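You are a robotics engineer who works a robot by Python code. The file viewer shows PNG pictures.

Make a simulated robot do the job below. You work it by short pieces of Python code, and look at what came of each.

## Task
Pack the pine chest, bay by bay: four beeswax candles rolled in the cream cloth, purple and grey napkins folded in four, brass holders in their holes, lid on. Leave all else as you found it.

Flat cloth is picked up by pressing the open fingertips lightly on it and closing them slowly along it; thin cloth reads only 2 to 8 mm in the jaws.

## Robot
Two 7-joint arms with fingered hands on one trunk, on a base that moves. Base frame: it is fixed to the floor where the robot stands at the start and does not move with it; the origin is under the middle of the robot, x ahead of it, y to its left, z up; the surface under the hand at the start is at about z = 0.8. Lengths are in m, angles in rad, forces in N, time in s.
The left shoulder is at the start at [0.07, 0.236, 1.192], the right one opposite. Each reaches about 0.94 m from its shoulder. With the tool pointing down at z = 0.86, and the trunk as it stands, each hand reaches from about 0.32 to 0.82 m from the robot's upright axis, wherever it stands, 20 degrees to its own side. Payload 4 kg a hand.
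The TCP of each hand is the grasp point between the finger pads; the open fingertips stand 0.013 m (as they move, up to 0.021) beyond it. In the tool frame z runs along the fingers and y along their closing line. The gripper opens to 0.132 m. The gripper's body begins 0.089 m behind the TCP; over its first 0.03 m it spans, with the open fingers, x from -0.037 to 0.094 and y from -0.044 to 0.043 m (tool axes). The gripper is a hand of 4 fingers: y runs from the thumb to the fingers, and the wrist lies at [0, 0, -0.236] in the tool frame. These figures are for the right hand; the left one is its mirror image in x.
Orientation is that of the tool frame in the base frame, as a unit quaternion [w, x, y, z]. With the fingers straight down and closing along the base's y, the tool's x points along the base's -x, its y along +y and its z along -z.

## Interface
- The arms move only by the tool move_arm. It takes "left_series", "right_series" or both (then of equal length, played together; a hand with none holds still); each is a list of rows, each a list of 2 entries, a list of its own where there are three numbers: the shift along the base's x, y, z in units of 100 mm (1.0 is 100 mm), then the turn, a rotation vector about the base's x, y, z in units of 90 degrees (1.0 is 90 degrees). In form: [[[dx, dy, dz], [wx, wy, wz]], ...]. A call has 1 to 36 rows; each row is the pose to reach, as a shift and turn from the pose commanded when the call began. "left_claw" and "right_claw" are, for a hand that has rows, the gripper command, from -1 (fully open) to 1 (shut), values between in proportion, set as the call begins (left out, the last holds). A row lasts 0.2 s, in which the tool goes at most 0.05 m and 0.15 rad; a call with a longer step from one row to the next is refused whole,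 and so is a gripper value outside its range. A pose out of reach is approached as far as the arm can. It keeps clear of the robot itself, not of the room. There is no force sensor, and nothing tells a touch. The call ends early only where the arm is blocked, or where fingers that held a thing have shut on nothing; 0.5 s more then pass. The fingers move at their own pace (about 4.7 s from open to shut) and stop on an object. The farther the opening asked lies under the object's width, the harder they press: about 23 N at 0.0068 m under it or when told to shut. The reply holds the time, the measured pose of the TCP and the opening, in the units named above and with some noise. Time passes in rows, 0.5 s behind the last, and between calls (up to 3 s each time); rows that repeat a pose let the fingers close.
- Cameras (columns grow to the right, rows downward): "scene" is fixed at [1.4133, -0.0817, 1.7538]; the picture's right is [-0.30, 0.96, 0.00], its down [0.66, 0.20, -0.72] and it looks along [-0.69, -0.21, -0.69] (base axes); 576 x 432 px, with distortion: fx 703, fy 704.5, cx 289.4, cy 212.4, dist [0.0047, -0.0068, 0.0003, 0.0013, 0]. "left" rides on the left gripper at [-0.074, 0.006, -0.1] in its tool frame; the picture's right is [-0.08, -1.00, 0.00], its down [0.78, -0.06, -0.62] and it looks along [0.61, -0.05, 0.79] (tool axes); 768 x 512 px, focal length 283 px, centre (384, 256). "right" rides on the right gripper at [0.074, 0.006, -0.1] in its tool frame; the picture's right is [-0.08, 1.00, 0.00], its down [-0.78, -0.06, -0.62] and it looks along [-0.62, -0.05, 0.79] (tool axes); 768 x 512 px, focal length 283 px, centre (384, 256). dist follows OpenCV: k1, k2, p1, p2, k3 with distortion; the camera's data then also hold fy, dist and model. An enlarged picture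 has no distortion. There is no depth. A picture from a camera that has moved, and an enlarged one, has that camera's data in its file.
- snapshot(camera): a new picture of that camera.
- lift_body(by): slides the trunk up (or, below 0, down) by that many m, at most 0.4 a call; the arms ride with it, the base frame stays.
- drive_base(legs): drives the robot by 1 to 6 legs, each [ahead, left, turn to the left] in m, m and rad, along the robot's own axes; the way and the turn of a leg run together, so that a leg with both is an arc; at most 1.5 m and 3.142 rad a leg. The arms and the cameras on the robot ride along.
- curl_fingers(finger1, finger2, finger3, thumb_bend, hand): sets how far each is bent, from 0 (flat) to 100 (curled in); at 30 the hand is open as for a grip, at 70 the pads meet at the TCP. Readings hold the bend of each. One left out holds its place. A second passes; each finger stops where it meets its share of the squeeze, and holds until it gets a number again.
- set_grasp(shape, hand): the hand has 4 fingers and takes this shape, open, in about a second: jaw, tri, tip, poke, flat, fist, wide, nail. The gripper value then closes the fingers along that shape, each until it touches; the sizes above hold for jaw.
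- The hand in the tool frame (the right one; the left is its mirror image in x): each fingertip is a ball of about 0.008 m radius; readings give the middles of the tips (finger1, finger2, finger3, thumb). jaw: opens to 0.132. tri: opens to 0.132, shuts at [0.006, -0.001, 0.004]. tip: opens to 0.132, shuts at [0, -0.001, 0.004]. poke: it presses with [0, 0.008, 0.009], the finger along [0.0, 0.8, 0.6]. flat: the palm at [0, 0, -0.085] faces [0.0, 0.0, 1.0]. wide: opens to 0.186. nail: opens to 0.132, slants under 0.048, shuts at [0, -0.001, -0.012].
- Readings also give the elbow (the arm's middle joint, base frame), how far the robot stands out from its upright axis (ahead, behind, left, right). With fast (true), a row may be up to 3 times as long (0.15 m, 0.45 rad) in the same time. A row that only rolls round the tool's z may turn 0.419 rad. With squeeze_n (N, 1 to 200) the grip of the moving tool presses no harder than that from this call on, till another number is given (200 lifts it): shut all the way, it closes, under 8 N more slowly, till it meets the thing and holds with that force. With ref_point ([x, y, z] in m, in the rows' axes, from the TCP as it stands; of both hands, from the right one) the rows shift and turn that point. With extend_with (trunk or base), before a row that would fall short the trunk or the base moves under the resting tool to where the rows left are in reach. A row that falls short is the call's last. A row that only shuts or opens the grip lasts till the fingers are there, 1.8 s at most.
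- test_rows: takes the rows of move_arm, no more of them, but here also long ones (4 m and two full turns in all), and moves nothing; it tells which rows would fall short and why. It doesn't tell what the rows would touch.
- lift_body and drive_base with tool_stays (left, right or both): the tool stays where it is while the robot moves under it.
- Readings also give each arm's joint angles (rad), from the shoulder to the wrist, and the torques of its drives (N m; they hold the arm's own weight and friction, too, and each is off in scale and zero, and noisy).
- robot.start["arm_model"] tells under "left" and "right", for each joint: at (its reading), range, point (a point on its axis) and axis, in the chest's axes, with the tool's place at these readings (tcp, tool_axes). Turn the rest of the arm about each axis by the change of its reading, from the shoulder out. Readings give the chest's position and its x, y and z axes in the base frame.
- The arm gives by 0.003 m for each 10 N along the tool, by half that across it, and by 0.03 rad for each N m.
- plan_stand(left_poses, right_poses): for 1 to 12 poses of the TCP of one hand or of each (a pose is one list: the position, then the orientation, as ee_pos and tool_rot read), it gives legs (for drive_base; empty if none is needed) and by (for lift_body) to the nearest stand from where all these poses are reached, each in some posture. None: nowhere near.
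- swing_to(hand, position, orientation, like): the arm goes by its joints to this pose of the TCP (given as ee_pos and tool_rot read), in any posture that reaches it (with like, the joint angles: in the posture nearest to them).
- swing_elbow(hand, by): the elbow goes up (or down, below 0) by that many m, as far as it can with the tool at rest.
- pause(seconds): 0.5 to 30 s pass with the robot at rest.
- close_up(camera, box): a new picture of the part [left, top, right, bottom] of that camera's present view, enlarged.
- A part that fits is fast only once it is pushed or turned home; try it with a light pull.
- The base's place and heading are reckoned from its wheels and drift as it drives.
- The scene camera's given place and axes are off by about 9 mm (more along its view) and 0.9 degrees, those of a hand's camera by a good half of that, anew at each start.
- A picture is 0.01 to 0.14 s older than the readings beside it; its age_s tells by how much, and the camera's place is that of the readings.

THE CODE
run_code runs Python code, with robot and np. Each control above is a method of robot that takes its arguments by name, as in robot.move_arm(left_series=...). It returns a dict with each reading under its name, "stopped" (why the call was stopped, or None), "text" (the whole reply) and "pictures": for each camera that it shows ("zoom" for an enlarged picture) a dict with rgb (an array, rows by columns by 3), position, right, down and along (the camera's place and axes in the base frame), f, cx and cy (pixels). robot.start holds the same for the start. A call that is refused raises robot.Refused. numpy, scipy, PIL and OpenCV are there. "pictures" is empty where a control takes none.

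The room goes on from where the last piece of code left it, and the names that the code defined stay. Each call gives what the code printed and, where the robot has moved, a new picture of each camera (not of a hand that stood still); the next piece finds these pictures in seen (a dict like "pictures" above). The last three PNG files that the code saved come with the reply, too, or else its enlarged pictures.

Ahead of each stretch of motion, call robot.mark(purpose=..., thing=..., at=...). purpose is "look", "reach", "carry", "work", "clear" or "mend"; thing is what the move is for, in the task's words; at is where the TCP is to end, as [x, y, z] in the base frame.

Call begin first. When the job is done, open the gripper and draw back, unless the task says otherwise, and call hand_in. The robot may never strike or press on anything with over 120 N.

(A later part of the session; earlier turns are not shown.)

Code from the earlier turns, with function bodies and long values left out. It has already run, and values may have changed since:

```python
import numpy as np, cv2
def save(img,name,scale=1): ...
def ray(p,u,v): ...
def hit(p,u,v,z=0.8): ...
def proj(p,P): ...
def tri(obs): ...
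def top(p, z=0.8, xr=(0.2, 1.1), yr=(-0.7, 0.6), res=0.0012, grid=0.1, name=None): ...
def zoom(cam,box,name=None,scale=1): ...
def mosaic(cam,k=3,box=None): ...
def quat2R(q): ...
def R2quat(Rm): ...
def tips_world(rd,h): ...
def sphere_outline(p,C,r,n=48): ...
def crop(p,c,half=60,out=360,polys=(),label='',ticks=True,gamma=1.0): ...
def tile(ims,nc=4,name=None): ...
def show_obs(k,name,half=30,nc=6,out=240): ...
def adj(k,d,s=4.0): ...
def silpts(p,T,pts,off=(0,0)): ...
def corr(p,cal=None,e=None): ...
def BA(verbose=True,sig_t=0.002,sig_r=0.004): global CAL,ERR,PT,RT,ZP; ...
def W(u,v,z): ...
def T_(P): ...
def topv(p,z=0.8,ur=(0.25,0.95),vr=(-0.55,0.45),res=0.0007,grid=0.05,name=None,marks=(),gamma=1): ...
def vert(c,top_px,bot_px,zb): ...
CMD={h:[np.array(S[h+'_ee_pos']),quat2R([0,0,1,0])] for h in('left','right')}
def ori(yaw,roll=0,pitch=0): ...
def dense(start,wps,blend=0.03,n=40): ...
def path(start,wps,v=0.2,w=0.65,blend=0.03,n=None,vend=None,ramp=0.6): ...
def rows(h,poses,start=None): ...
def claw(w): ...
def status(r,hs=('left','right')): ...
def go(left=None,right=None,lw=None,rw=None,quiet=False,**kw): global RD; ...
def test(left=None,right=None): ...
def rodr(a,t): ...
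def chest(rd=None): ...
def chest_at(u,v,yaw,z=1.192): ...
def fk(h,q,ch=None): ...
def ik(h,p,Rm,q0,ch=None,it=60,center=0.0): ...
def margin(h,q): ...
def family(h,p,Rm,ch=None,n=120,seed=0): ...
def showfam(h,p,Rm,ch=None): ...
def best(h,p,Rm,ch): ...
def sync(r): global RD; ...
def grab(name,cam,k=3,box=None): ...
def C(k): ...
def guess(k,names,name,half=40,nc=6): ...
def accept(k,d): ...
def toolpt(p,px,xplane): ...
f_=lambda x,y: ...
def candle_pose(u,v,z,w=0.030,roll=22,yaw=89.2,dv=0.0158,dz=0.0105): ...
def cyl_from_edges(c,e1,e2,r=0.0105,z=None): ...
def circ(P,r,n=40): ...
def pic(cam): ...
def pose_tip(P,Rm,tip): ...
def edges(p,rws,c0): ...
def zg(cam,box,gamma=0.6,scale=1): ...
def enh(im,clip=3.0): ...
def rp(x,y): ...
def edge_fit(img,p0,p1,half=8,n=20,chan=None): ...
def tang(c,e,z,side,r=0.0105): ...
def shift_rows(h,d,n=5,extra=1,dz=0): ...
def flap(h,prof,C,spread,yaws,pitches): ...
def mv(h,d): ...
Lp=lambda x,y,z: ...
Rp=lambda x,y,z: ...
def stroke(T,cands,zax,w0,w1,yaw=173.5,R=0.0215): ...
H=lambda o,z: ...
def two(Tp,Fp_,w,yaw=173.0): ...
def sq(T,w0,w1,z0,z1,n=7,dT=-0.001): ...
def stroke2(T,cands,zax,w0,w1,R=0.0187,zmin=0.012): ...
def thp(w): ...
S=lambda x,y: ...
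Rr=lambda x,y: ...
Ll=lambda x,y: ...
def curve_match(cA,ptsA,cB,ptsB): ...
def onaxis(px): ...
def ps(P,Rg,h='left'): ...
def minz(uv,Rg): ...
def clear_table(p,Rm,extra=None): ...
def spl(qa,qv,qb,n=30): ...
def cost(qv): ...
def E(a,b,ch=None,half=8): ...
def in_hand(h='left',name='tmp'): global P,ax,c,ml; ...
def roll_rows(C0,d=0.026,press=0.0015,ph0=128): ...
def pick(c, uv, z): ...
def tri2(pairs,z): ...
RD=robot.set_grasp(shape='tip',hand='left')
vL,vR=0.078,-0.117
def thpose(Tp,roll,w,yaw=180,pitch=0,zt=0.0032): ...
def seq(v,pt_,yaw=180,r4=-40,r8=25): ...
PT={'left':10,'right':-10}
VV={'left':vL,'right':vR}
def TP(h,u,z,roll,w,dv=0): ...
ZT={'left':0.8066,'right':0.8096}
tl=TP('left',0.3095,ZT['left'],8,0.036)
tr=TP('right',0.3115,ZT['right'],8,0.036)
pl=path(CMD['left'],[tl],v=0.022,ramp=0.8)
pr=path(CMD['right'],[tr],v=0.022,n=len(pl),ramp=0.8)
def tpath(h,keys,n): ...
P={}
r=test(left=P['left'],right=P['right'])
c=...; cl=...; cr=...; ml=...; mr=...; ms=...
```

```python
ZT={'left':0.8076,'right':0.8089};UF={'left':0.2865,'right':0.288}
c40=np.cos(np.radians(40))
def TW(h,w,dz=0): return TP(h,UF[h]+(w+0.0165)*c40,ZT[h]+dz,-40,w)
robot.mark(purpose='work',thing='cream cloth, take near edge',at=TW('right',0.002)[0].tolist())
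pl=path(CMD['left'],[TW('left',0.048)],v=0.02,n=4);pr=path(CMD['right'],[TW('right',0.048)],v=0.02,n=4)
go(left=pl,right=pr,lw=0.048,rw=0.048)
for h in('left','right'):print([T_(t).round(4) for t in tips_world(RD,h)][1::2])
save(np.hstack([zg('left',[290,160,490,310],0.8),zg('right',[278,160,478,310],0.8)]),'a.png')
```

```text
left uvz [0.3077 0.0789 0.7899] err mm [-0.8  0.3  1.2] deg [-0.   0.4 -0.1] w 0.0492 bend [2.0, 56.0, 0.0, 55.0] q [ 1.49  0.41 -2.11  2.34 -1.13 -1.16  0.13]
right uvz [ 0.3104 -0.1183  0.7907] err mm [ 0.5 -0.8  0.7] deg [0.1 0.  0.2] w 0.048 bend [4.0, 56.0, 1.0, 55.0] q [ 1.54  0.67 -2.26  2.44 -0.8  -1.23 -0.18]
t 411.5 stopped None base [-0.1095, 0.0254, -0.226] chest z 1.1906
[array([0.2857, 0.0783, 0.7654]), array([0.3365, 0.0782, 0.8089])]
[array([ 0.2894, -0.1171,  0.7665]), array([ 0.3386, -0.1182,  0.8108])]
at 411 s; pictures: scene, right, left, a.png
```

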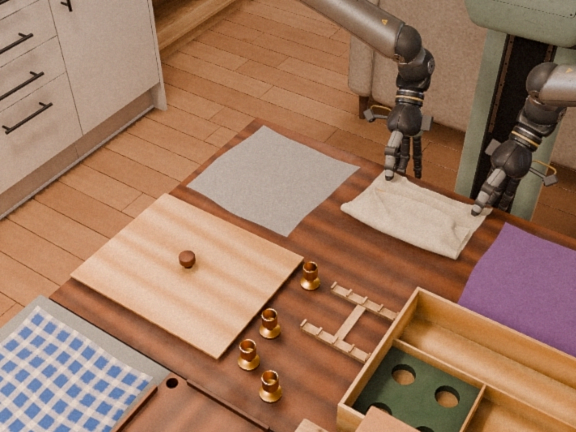

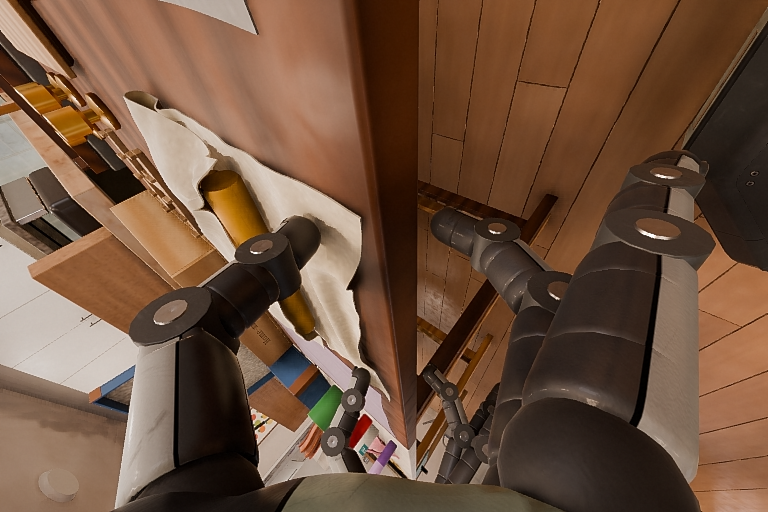

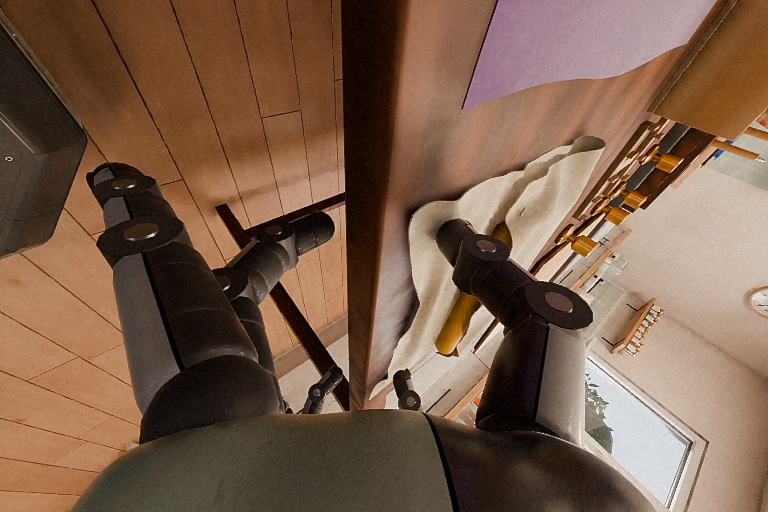

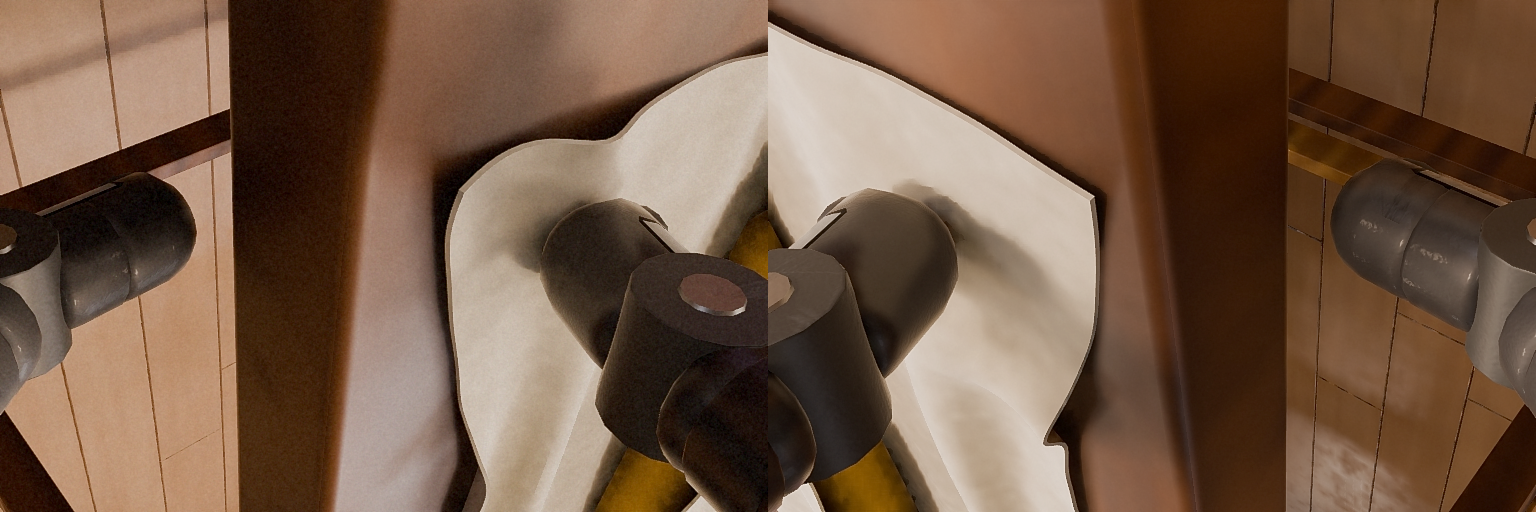

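```python
ZT={'left':0.8064,'right':0.8072}
ws=[0.048,0.048,0.0424,0.0368,0.0312,0.0256,0.020,0.020]
pl=[TW('left',w_) for w_ in ws];pr=[TW('right',w_) for w_ in ws]
r=test(left=pl,right=pr)
if 'fall short' not in r['text']:
    go(left=pl[:1],right=pr[:1])
    for h in('left','right'):print([T_(t).round(4) for t in tips_world(RD,h)][1::2])
    go(left=pl[2:],right=pr[2:],lw=0.020,rw=0.020)
    for h in('left','right'):print([T_(t).round(4) for t in tips_world(RD,h)][1::2])
    save(np.hstack([zg('left',[290,160,490,310],0.7),zg('right',[278,160,478,310],0.7)]),'a.png')
```

```text
every row is in reach
left fingertips at the last pose, as now bent (base frame): [[0.237, 0.04, 0.737], [0.287, -0.001, 0.773], [0.217, -0.001, 0.743], [0.335, -0.014, 0.817]]
right fingertips at the last pose, as now bent (base frame): [[0.173, -0.198, 0.738], [0.235, -0.189, 0.773], [0.177, -0.152, 0.744], [0.283, -0.203, 0.817]]
left uvz [0.3081 0.0791 0.7896] err mm [-0.3  0.5  2.1] deg [-0.1  0.1 -0.1] w 0.0492 bend [2.0, 56.0, 0.0, 55.0] q [ 1.49  0.42 -2.12  2.34 -1.11 -1.16  0.11]
right uvz [ 0.3101 -0.1176  0.7894] err mm [ 0.2 -0.   1.1] deg [0.1 0.  0. ] w 0.048 bend [4.0, 55.0, 1.0, 55.0] q [ 1.54  0.67 -2.26  2.44 -0.78 -1.24 -0.19]
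t 412.1 stopped None base [-0.1095, 0.0254, -0.226] chest z 1.1907
[array([0.2862, 0.0786, 0.765 ]), array([0.3369, 0.0784, 0.8087])]
[array([ 0.2891, -0.1163,  0.7652]), array([ 0.3383, -0.1175,  0.8095])]
left uvz [0.2973 0.0791 0.798 ] err mm [-0.4  0.6  1.5] deg [-0.   0.3 -0. ] w 0.0236 bend [9.0, 67.0, 11.0, 63.0] q [ 1.5   0.35 -2.1   2.37 -1.33 -1.15  0.36]
right uvz [ 0.2997 -0.1181  0.798 ] err mm [ 0.4 -0.5  0.7] deg [0.  0.2 0.2] w 0.0192 bend [7.0, 66.0, 8.0, 63.0] q [ 1.34  0.68 -1.98  2.47 -1.3  -1.26  0.14]
t 413.8 stopped None base [-0.1095, 0.0254, -0.226] chest z 1.1914
[array([0.2874, 0.0779, 0.7857]), array([0.3149, 0.0792, 0.8086])]
[array([ 0.2913, -0.1169,  0.7846]), array([ 0.3161, -0.117 ,  0.8084])]
at 414 s; pictures: scene, right, left, a.png
```

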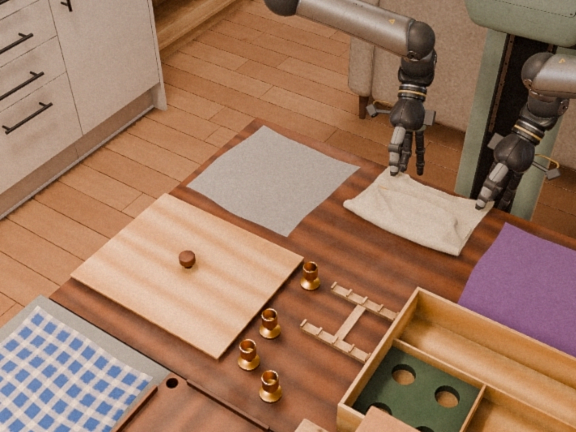

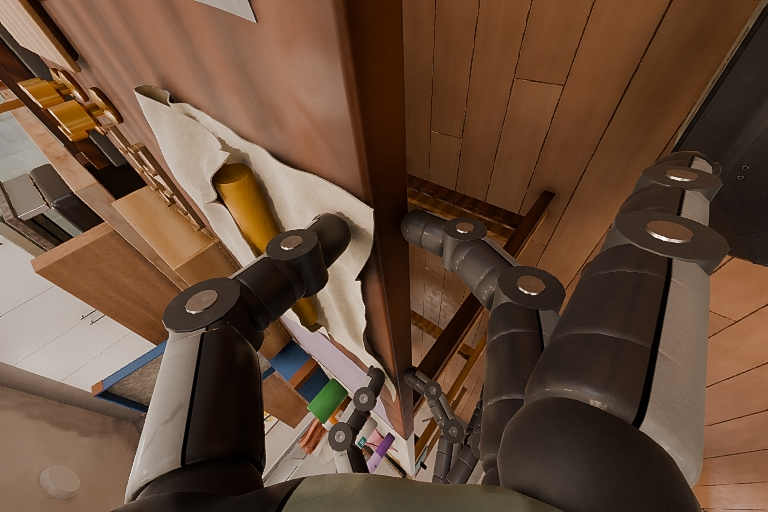

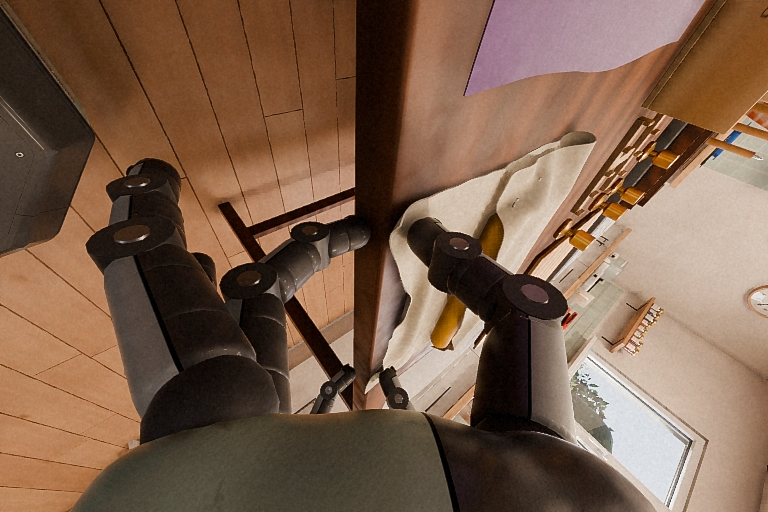

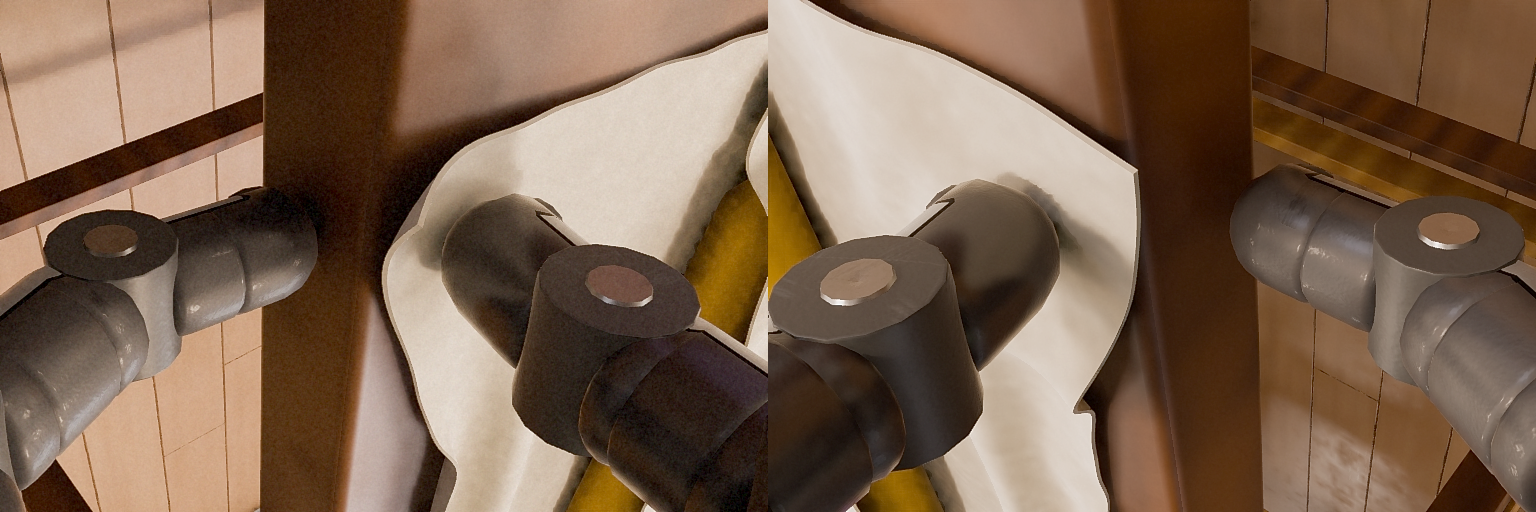

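```python
ml=grab('l_now','left',4,[320,150,480,420]);cl=corr(ml)
mr=grab('r_now','right',4,[290,150,450,420]);cr=corr(mr)
save(np.hstack([topv(cl,0.800,(0.26,0.38),(0.02,0.13),0.0002,0.01),topv(cr,0.800,(0.26,0.38),(-0.17,-0.06),0.0002,0.01)]),'a.png')
ms=grab('s_now','scene',3);c=corr(ms)
save(topv(c,0.800,(0.26,0.50),(-0.2,0.16),0.0003,0.02),'b.png')
save(np.hstack([zg('left',[320,350,420,420],0.7),zg('right',[345,350,445,420],0.7)]),'c.png')
```

```text
at 414 s; pictures: a.png, b.png, c.png
```

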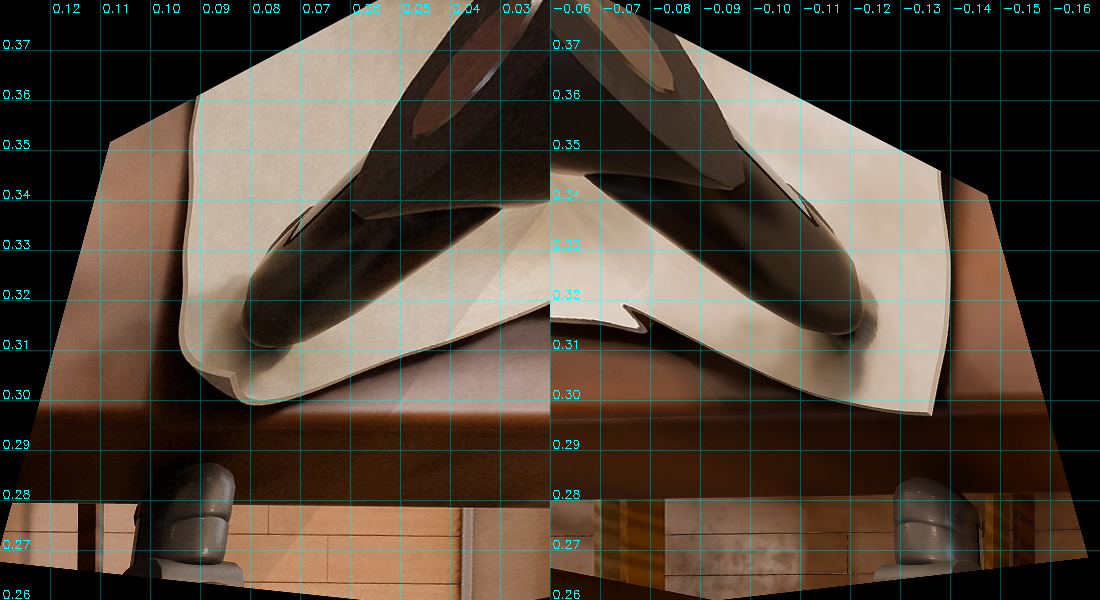

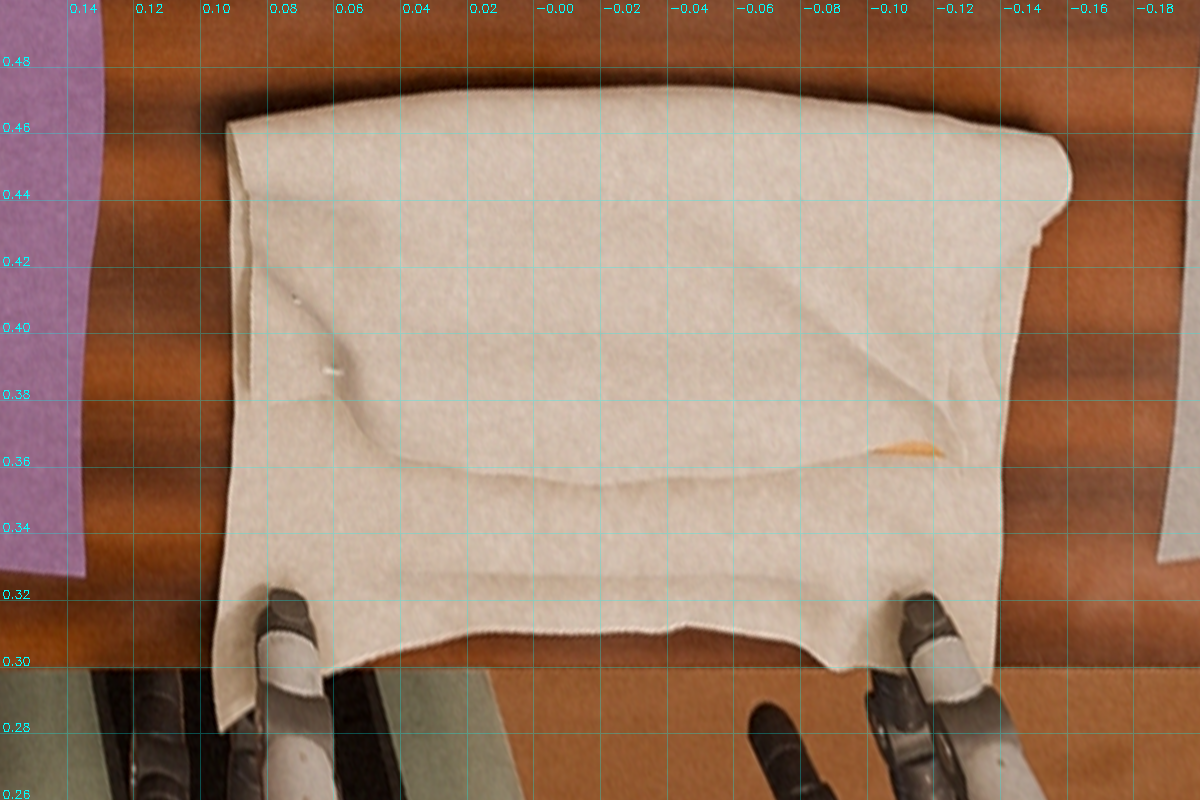

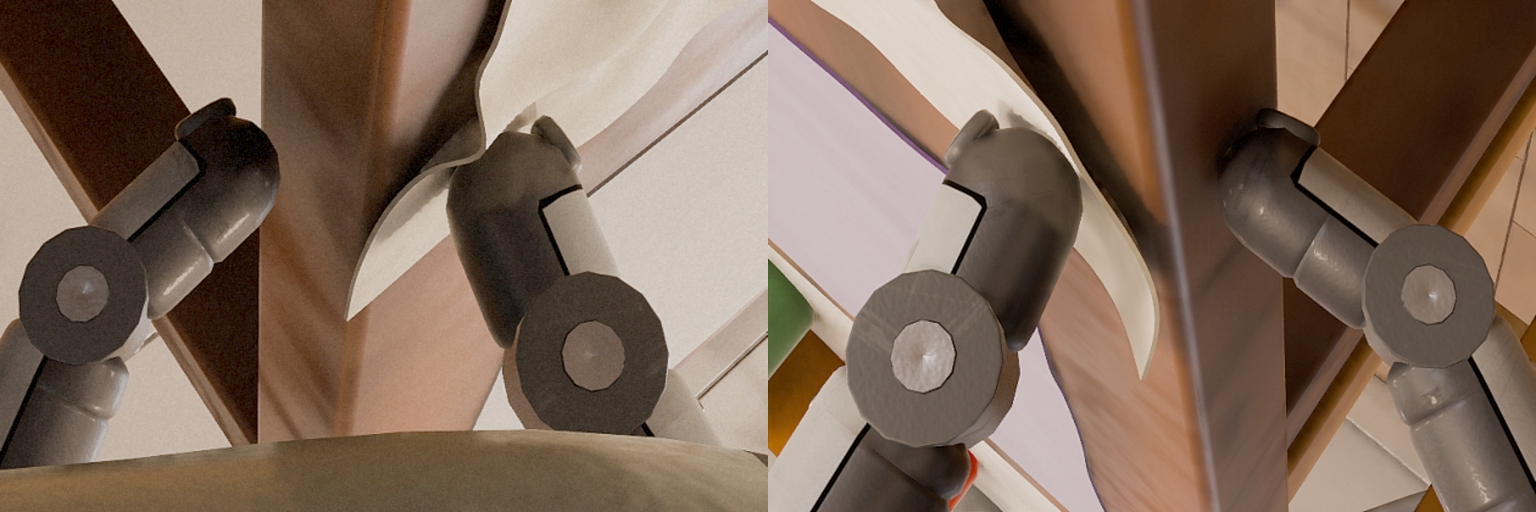

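```python
ZT={'left':0.8057,'right':0.8055}
pl=[TP('left',0.3135,ZT['left'],-40,0.02)];pr=[TP('right',0.316,ZT['right'],-40,0.02)]
pl+=path(pl[-1],[TP('left',0.3025,ZT['left'],-40,0.02)],v=0.018);pr+=path(pr[-1],[TP('right',0.3035,ZT['right'],-40,0.02)],v=0.018,n=len(pl)-1)
r=test(left=pl,right=pr)
if 'fall short' not in r['text']:
    go(left=pl,right=pr)
    for h in('left','right'):print([T_(t).round(4) for t in tips_world(RD,h)][1::2])
    save(np.hstack([zg('left',[290,160,490,310],0.7),zg('right',[278,160,478,310],0.7)]),'a.png')
    save(np.hstack([zg('left',[320,350,420,420],0.7),zg('right',[345,350,445,420],0.7)]),'c.png')
```

```text
every row is in reach
left fingertips at the last pose, as now bent (base frame): [[0.236, 0.039, 0.738], [0.287, -0.001, 0.785], [0.219, -0.004, 0.743], [0.313, -0.008, 0.807]]
right fingertips at the last pose, as now bent (base frame): [[0.16, -0.194, 0.736], [0.234, -0.189, 0.779], [0.17, -0.15, 0.742], [0.262, -0.197, 0.807]]
left uvz [0.2869 0.0781 0.7986] err mm [ 1.1 -0.5  2.8] deg [-0.1 -0.2 -0. ] w 0.0192 bend [1.0, 64.0, 2.0, 64.0] q [ 1.64  0.13 -2.29  2.4  -1.33 -1.14  0.67]
right uvz [ 0.287  -0.1191  0.7967] err mm [ 0.3 -1.5  1.1] deg [-0.1  0.   0.1] w 0.0216 bend [3.0, 64.0, 0.0, 64.0] q [ 0.71  0.85 -1.32  2.49 -1.33 -1.35 -0.35]
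t 416.2 stopped None base [-0.1095, 0.0254, -0.226] chest z 1.1922
[array([0.2759, 0.0779, 0.784 ]), array([0.3052, 0.0772, 0.8094])]
[array([ 0.2757, -0.1179,  0.7814]), array([ 0.3035, -0.118 ,  0.8071])]
at 416 s; pictures: scene, right, left, a.png, c.png
```

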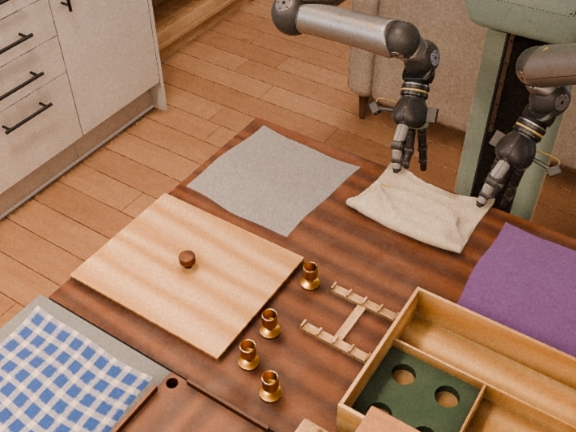

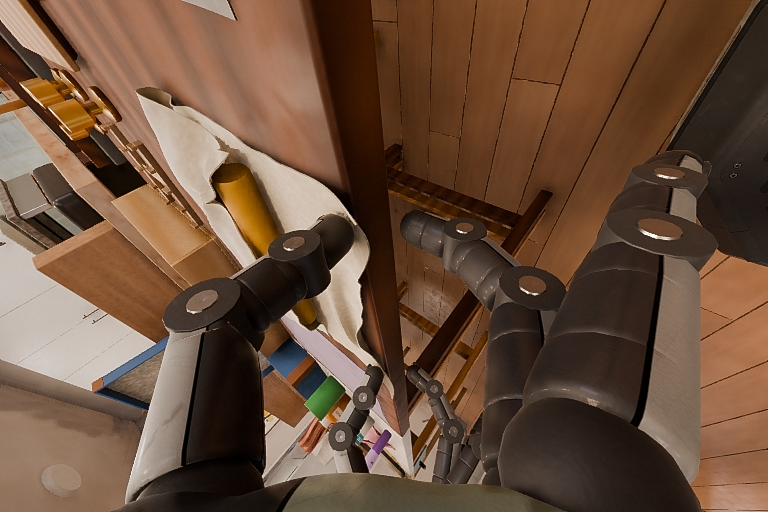

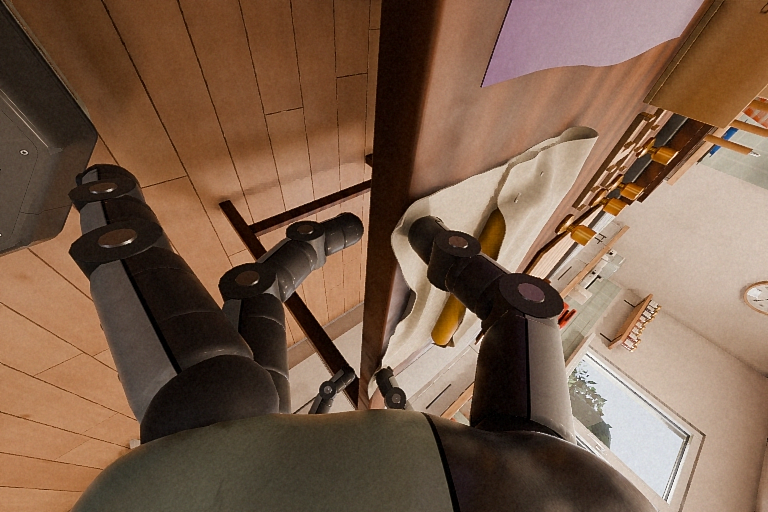

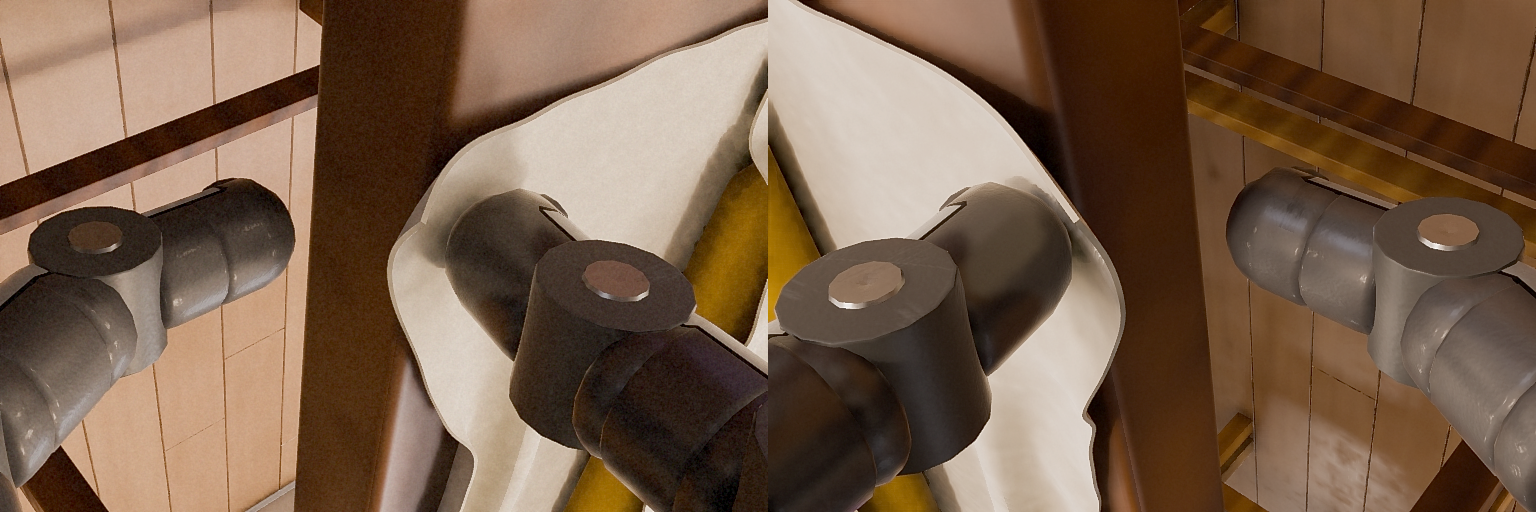

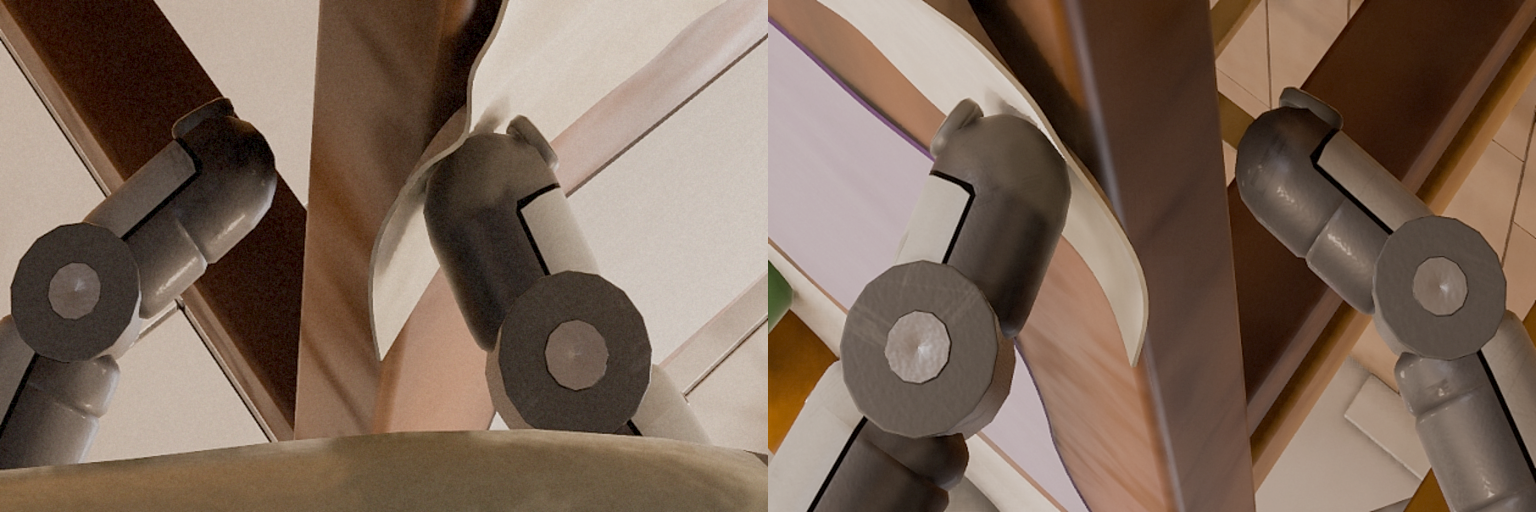

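```python
ws=[0.0144,0.0088,0.0032,0.001,0.001,0.001]
pl=[TP('left',0.3022,ZT['left']+0.0004*min(i,3),-40,w_) for i,w_ in enumerate(ws)];pr=[TP('right',0.303,ZT['right']+0.0003*min(i,3),-40,w_) for i,w_ in enumerate(ws)]
r=test(left=pl,right=pr)
if 'fall short' not in r['text']:
    go(left=pl,right=pr,lw=0,rw=0,squeeze_n=12)
    for h in('left','right'):print([T_(t).round(4) for t in tips_world(RD,h)][1::2])
    save(np.hstack([zg('left',[290,160,490,310],0.7),zg('right',[278,160,478,310],0.7)]),'a.png')
    save(np.hstack([zg('left',[320,350,420,420],0.7),zg('right',[345,350,445,420],0.7)]),'c.png')
```

```text
every row is in reach
left fingertips at the last pose, as now bent (base frame): [[0.23, 0.042, 0.744], [0.293, -0.003, 0.789], [0.214, -0.001, 0.75], [0.321, -0.01, 0.814]]
right fingertips at the last pose, as now bent (base frame): [[0.167, -0.196, 0.743], [0.24, -0.191, 0.788], [0.17, -0.15, 0.749], [0.266, -0.199, 0.813]]
left uvz [0.291  0.0783 0.8036] err mm [-1.8 -0.2  0.5] deg [-0.   0.4 -0.1] w 0.008 bend [10.0, 71.0, 8.0, 66.0] q [ 1.66  0.17 -2.27  2.4  -1.26 -1.1   0.58]
right uvz [ 0.2915 -0.1174  0.8032] err mm [-2.1  0.1  0.6] deg [0.  0.3 0.4] w 0.0072 bend [7.0, 71.0, 6.0, 65.0] q [ 0.44  0.88 -1.02  2.5  -1.13 -1.33 -0.73]
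t 418.2 stopped None base [-0.1096, 0.0254, -0.226] chest z 1.1913
[array([0.289 , 0.0774, 0.7959]), array([0.3028, 0.0781, 0.8112])]
[array([ 0.2905, -0.1175,  0.7967]), array([ 0.3037, -0.1172,  0.811 ])]
at 418 s; pictures: scene, right, left, a.png, c.png
```

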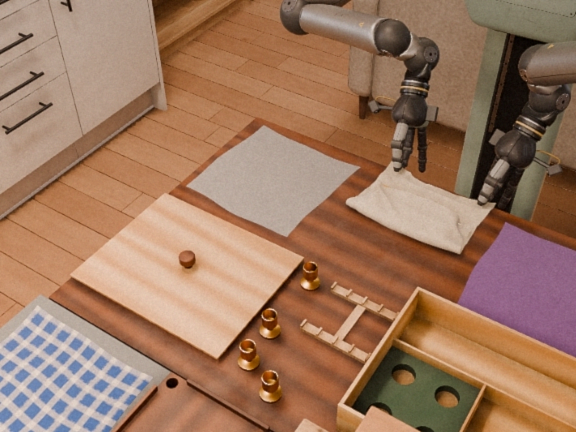

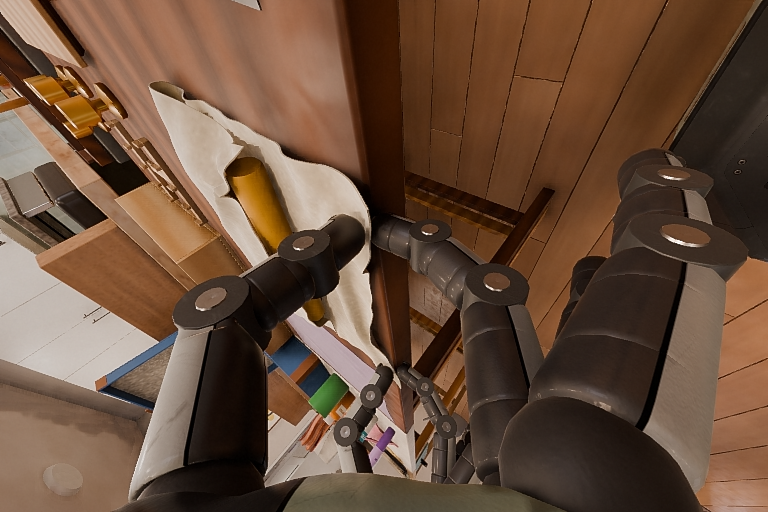

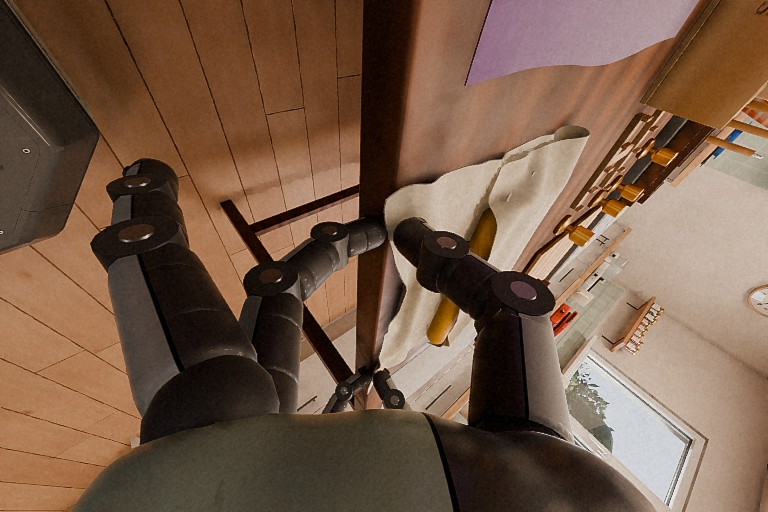

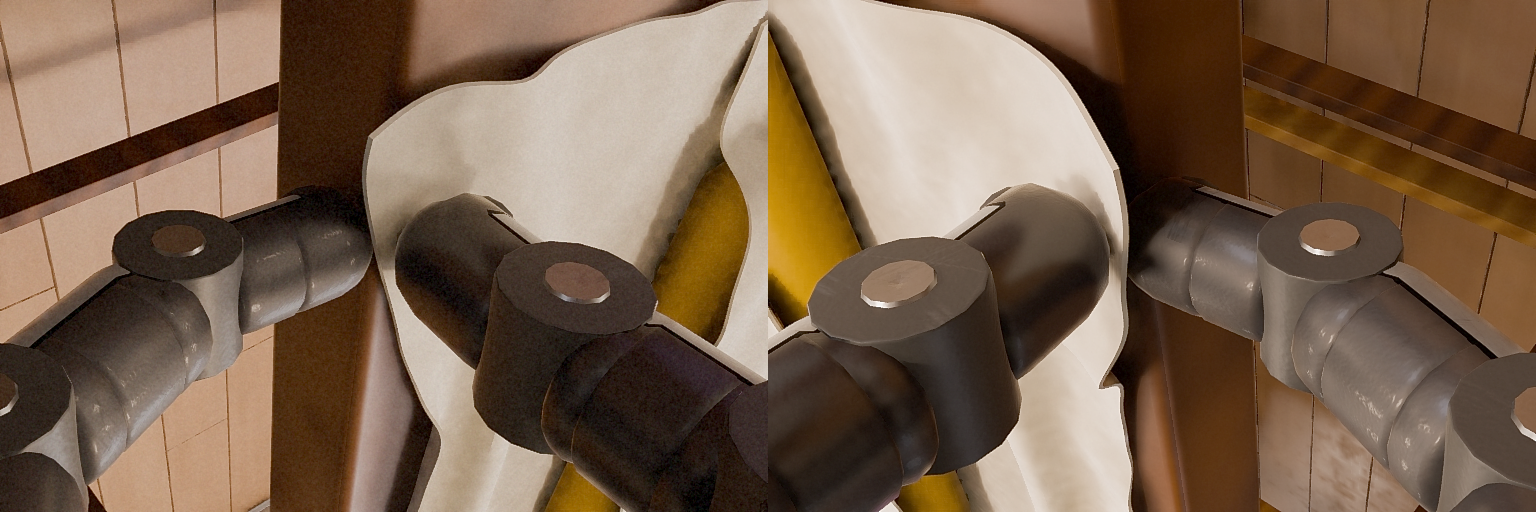

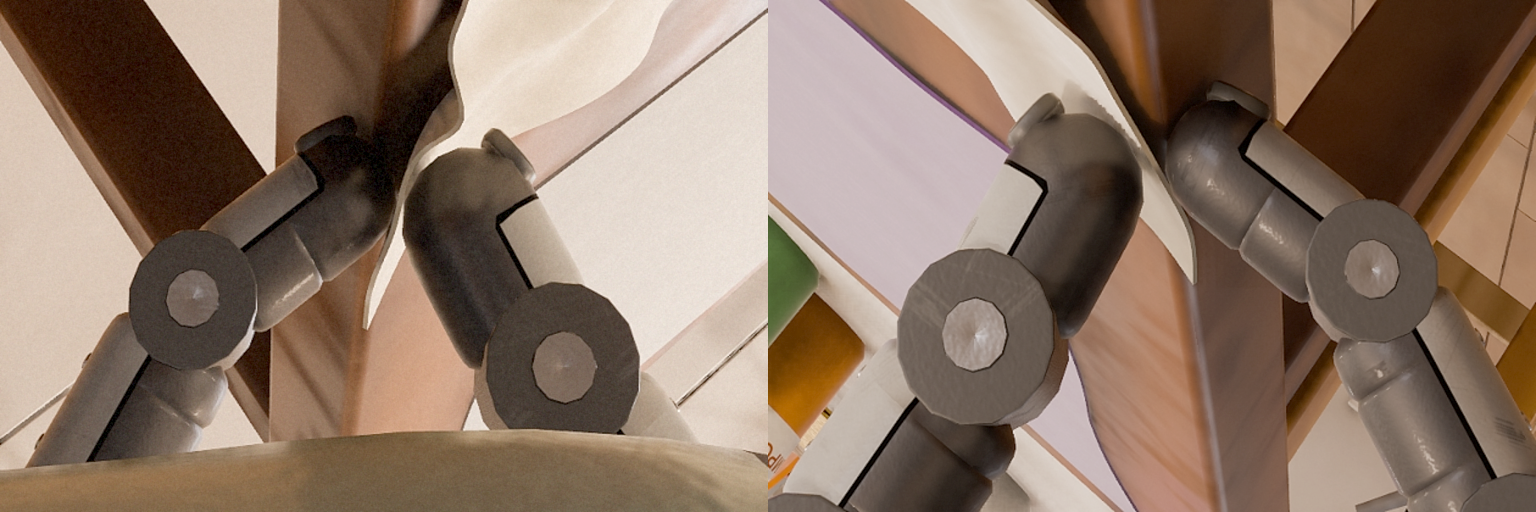

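```python
P={}
for h in('left','right'):
    p0,R0=CMD[h];d=W(-0.0042,0,0.0042)
    P[h]=[(p0+d*k,R0) for k in(0.35,0.7,1,1)]
r=test(left=P['left'],right=P['right'])
if 'fall short' not in r['text']:
    go(left=P['left'],right=P['right'])
    for h in('left','right'):print([T_(t).round(4) for t in tips_world(RD,h)][1::2])
    save(np.hstack([zg('left',[290,160,490,310],0.7),zg('right',[278,160,478,310],0.7)]),'a.png')
    save(np.hstack([zg('left',[320,350,420,420],0.7),zg('right',[345,350,445,420],0.7)]),'c.png')
```

```text
every row is in reach
left fingertips at the last pose, as now bent (base frame): [[0.238, 0.038, 0.749], [0.297, -0.004, 0.8], [0.217, -0.002, 0.755], [0.31, -0.007, 0.815]]
right fingertips at the last pose, as now bent (base frame): [[0.168, -0.196, 0.748], [0.245, -0.192, 0.801], [0.177, -0.151, 0.754], [0.258, -0.196, 0.815]]
left uvz [0.288  0.0788 0.8082] err mm [-0.5  0.3  0.9] deg [-0.   0.3 -0. ] w 0.0024 bend [22.0, 72.0, 20.0, 67.0] q [ 1.69  0.12 -2.29  2.42 -1.3  -1.1   0.67]
right uvz [ 0.289  -0.1182  0.8072] err mm [-0.4 -0.7  0.4] deg [ 0.2  0.3 -0. ] w 0.0036 bend [12.0, 72.0, 8.0, 66.0] q [ 0.17  0.77 -0.7   2.51 -1.22 -1.35 -0.87]
t 420.5 stopped None base [-0.1096, 0.0254, -0.226] chest z 1.1922
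[array([0.289 , 0.0782, 0.802 ]), array([0.3003, 0.0779, 0.8148])]
[array([ 0.2903, -0.1173,  0.8025]), array([ 0.3012, -0.1181,  0.815 ])]
at 421 s; pictures: scene, right, left, a.png, c.png
```

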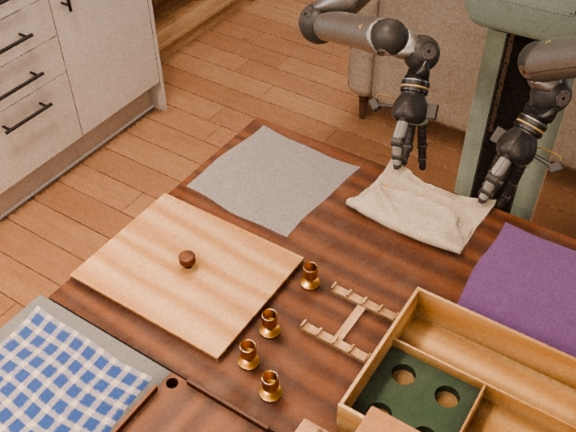

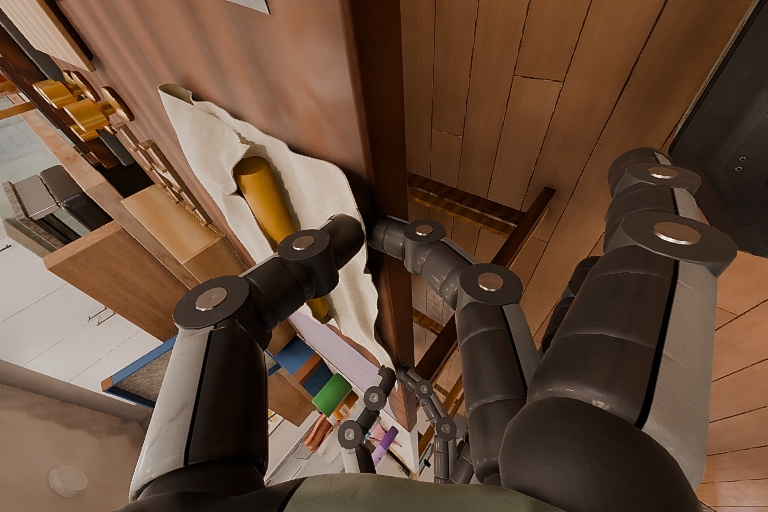

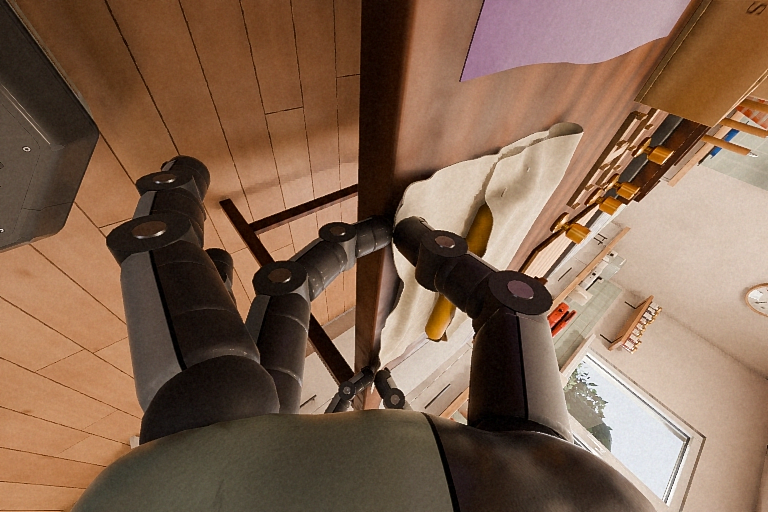

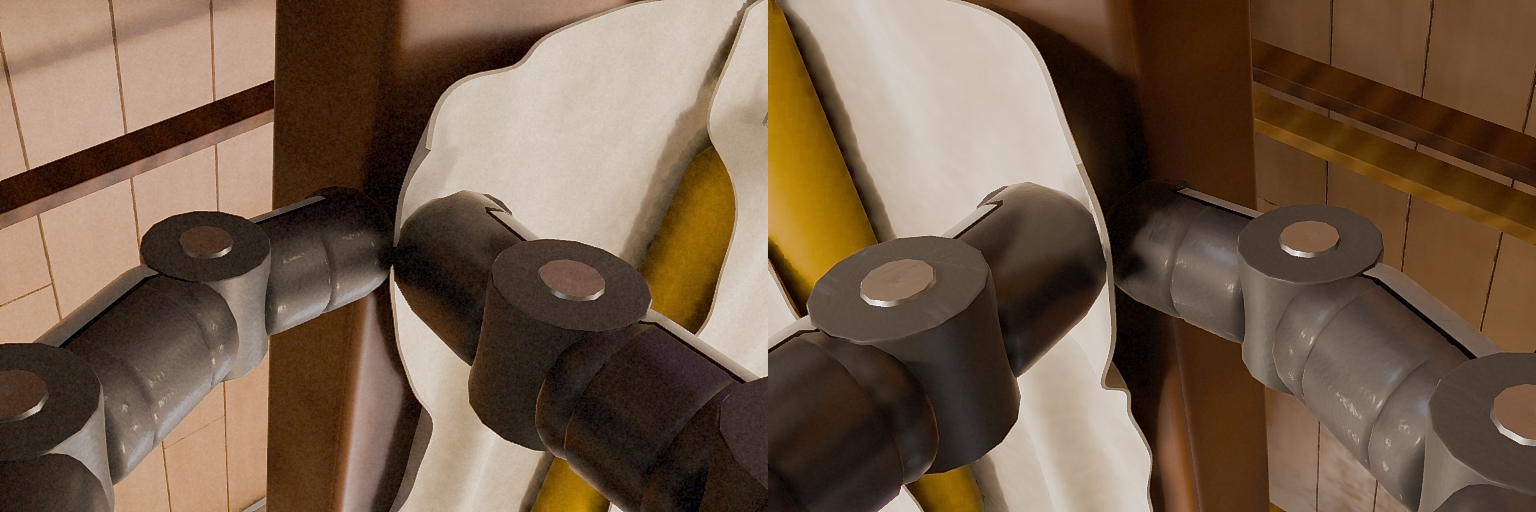

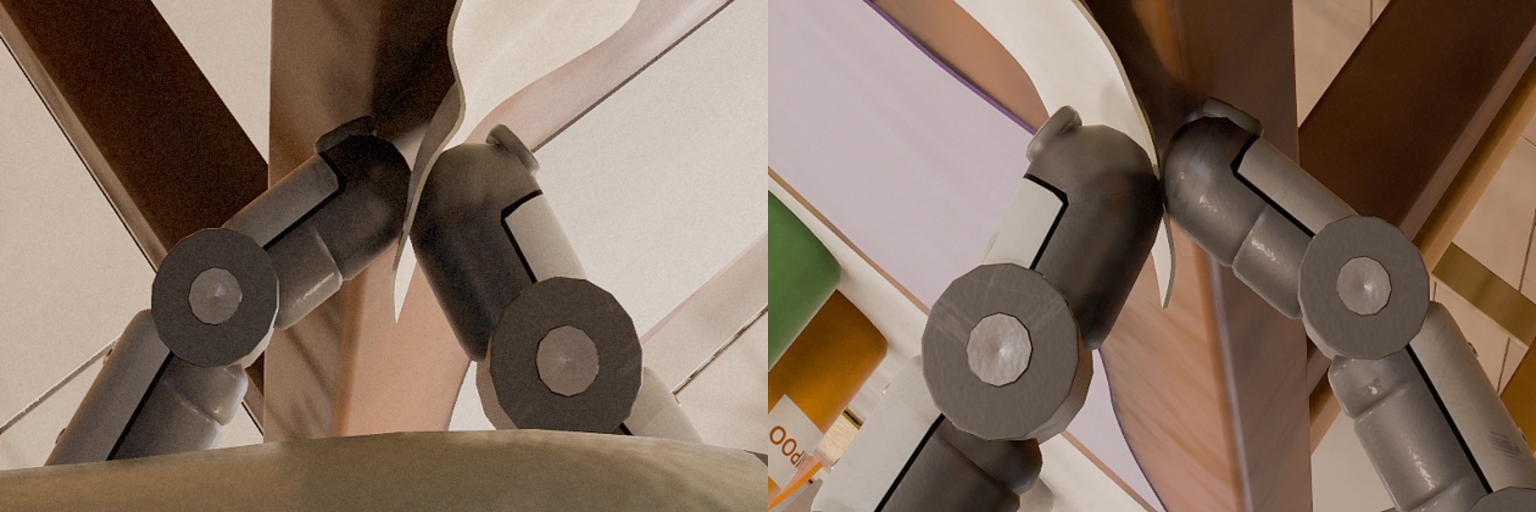

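```python
mr=grab('r_now','right',4,[140,70,400,380]);cr=corr(mr)
ms=grab('s_now','scene',3);c=corr(ms)
save(mr['rgb'],'a.png',0.8)
save(topv(c,0.8115,(0.26,0.52),(-0.2,0.16),0.0004,0.02),'b.png')
save(topv(cr,0.8115,(0.28,0.52),(-0.17,0.0),0.0003,0.01),'c.png')
print(T_(cr['position']),[k for k in RD if 'elbow' in k],T_(np.array(RD['right_elbow'])),T_(np.array(RD['left_elbow'])))
```

```text
[ 0.2275 -0.2025  0.8679] ['left_elbow', 'right_elbow'] [ 0.053  -0.4602  0.9369] [0.2925 0.271  1.2132]
at 421 s; pictures: a.png, b.png, c.png
```

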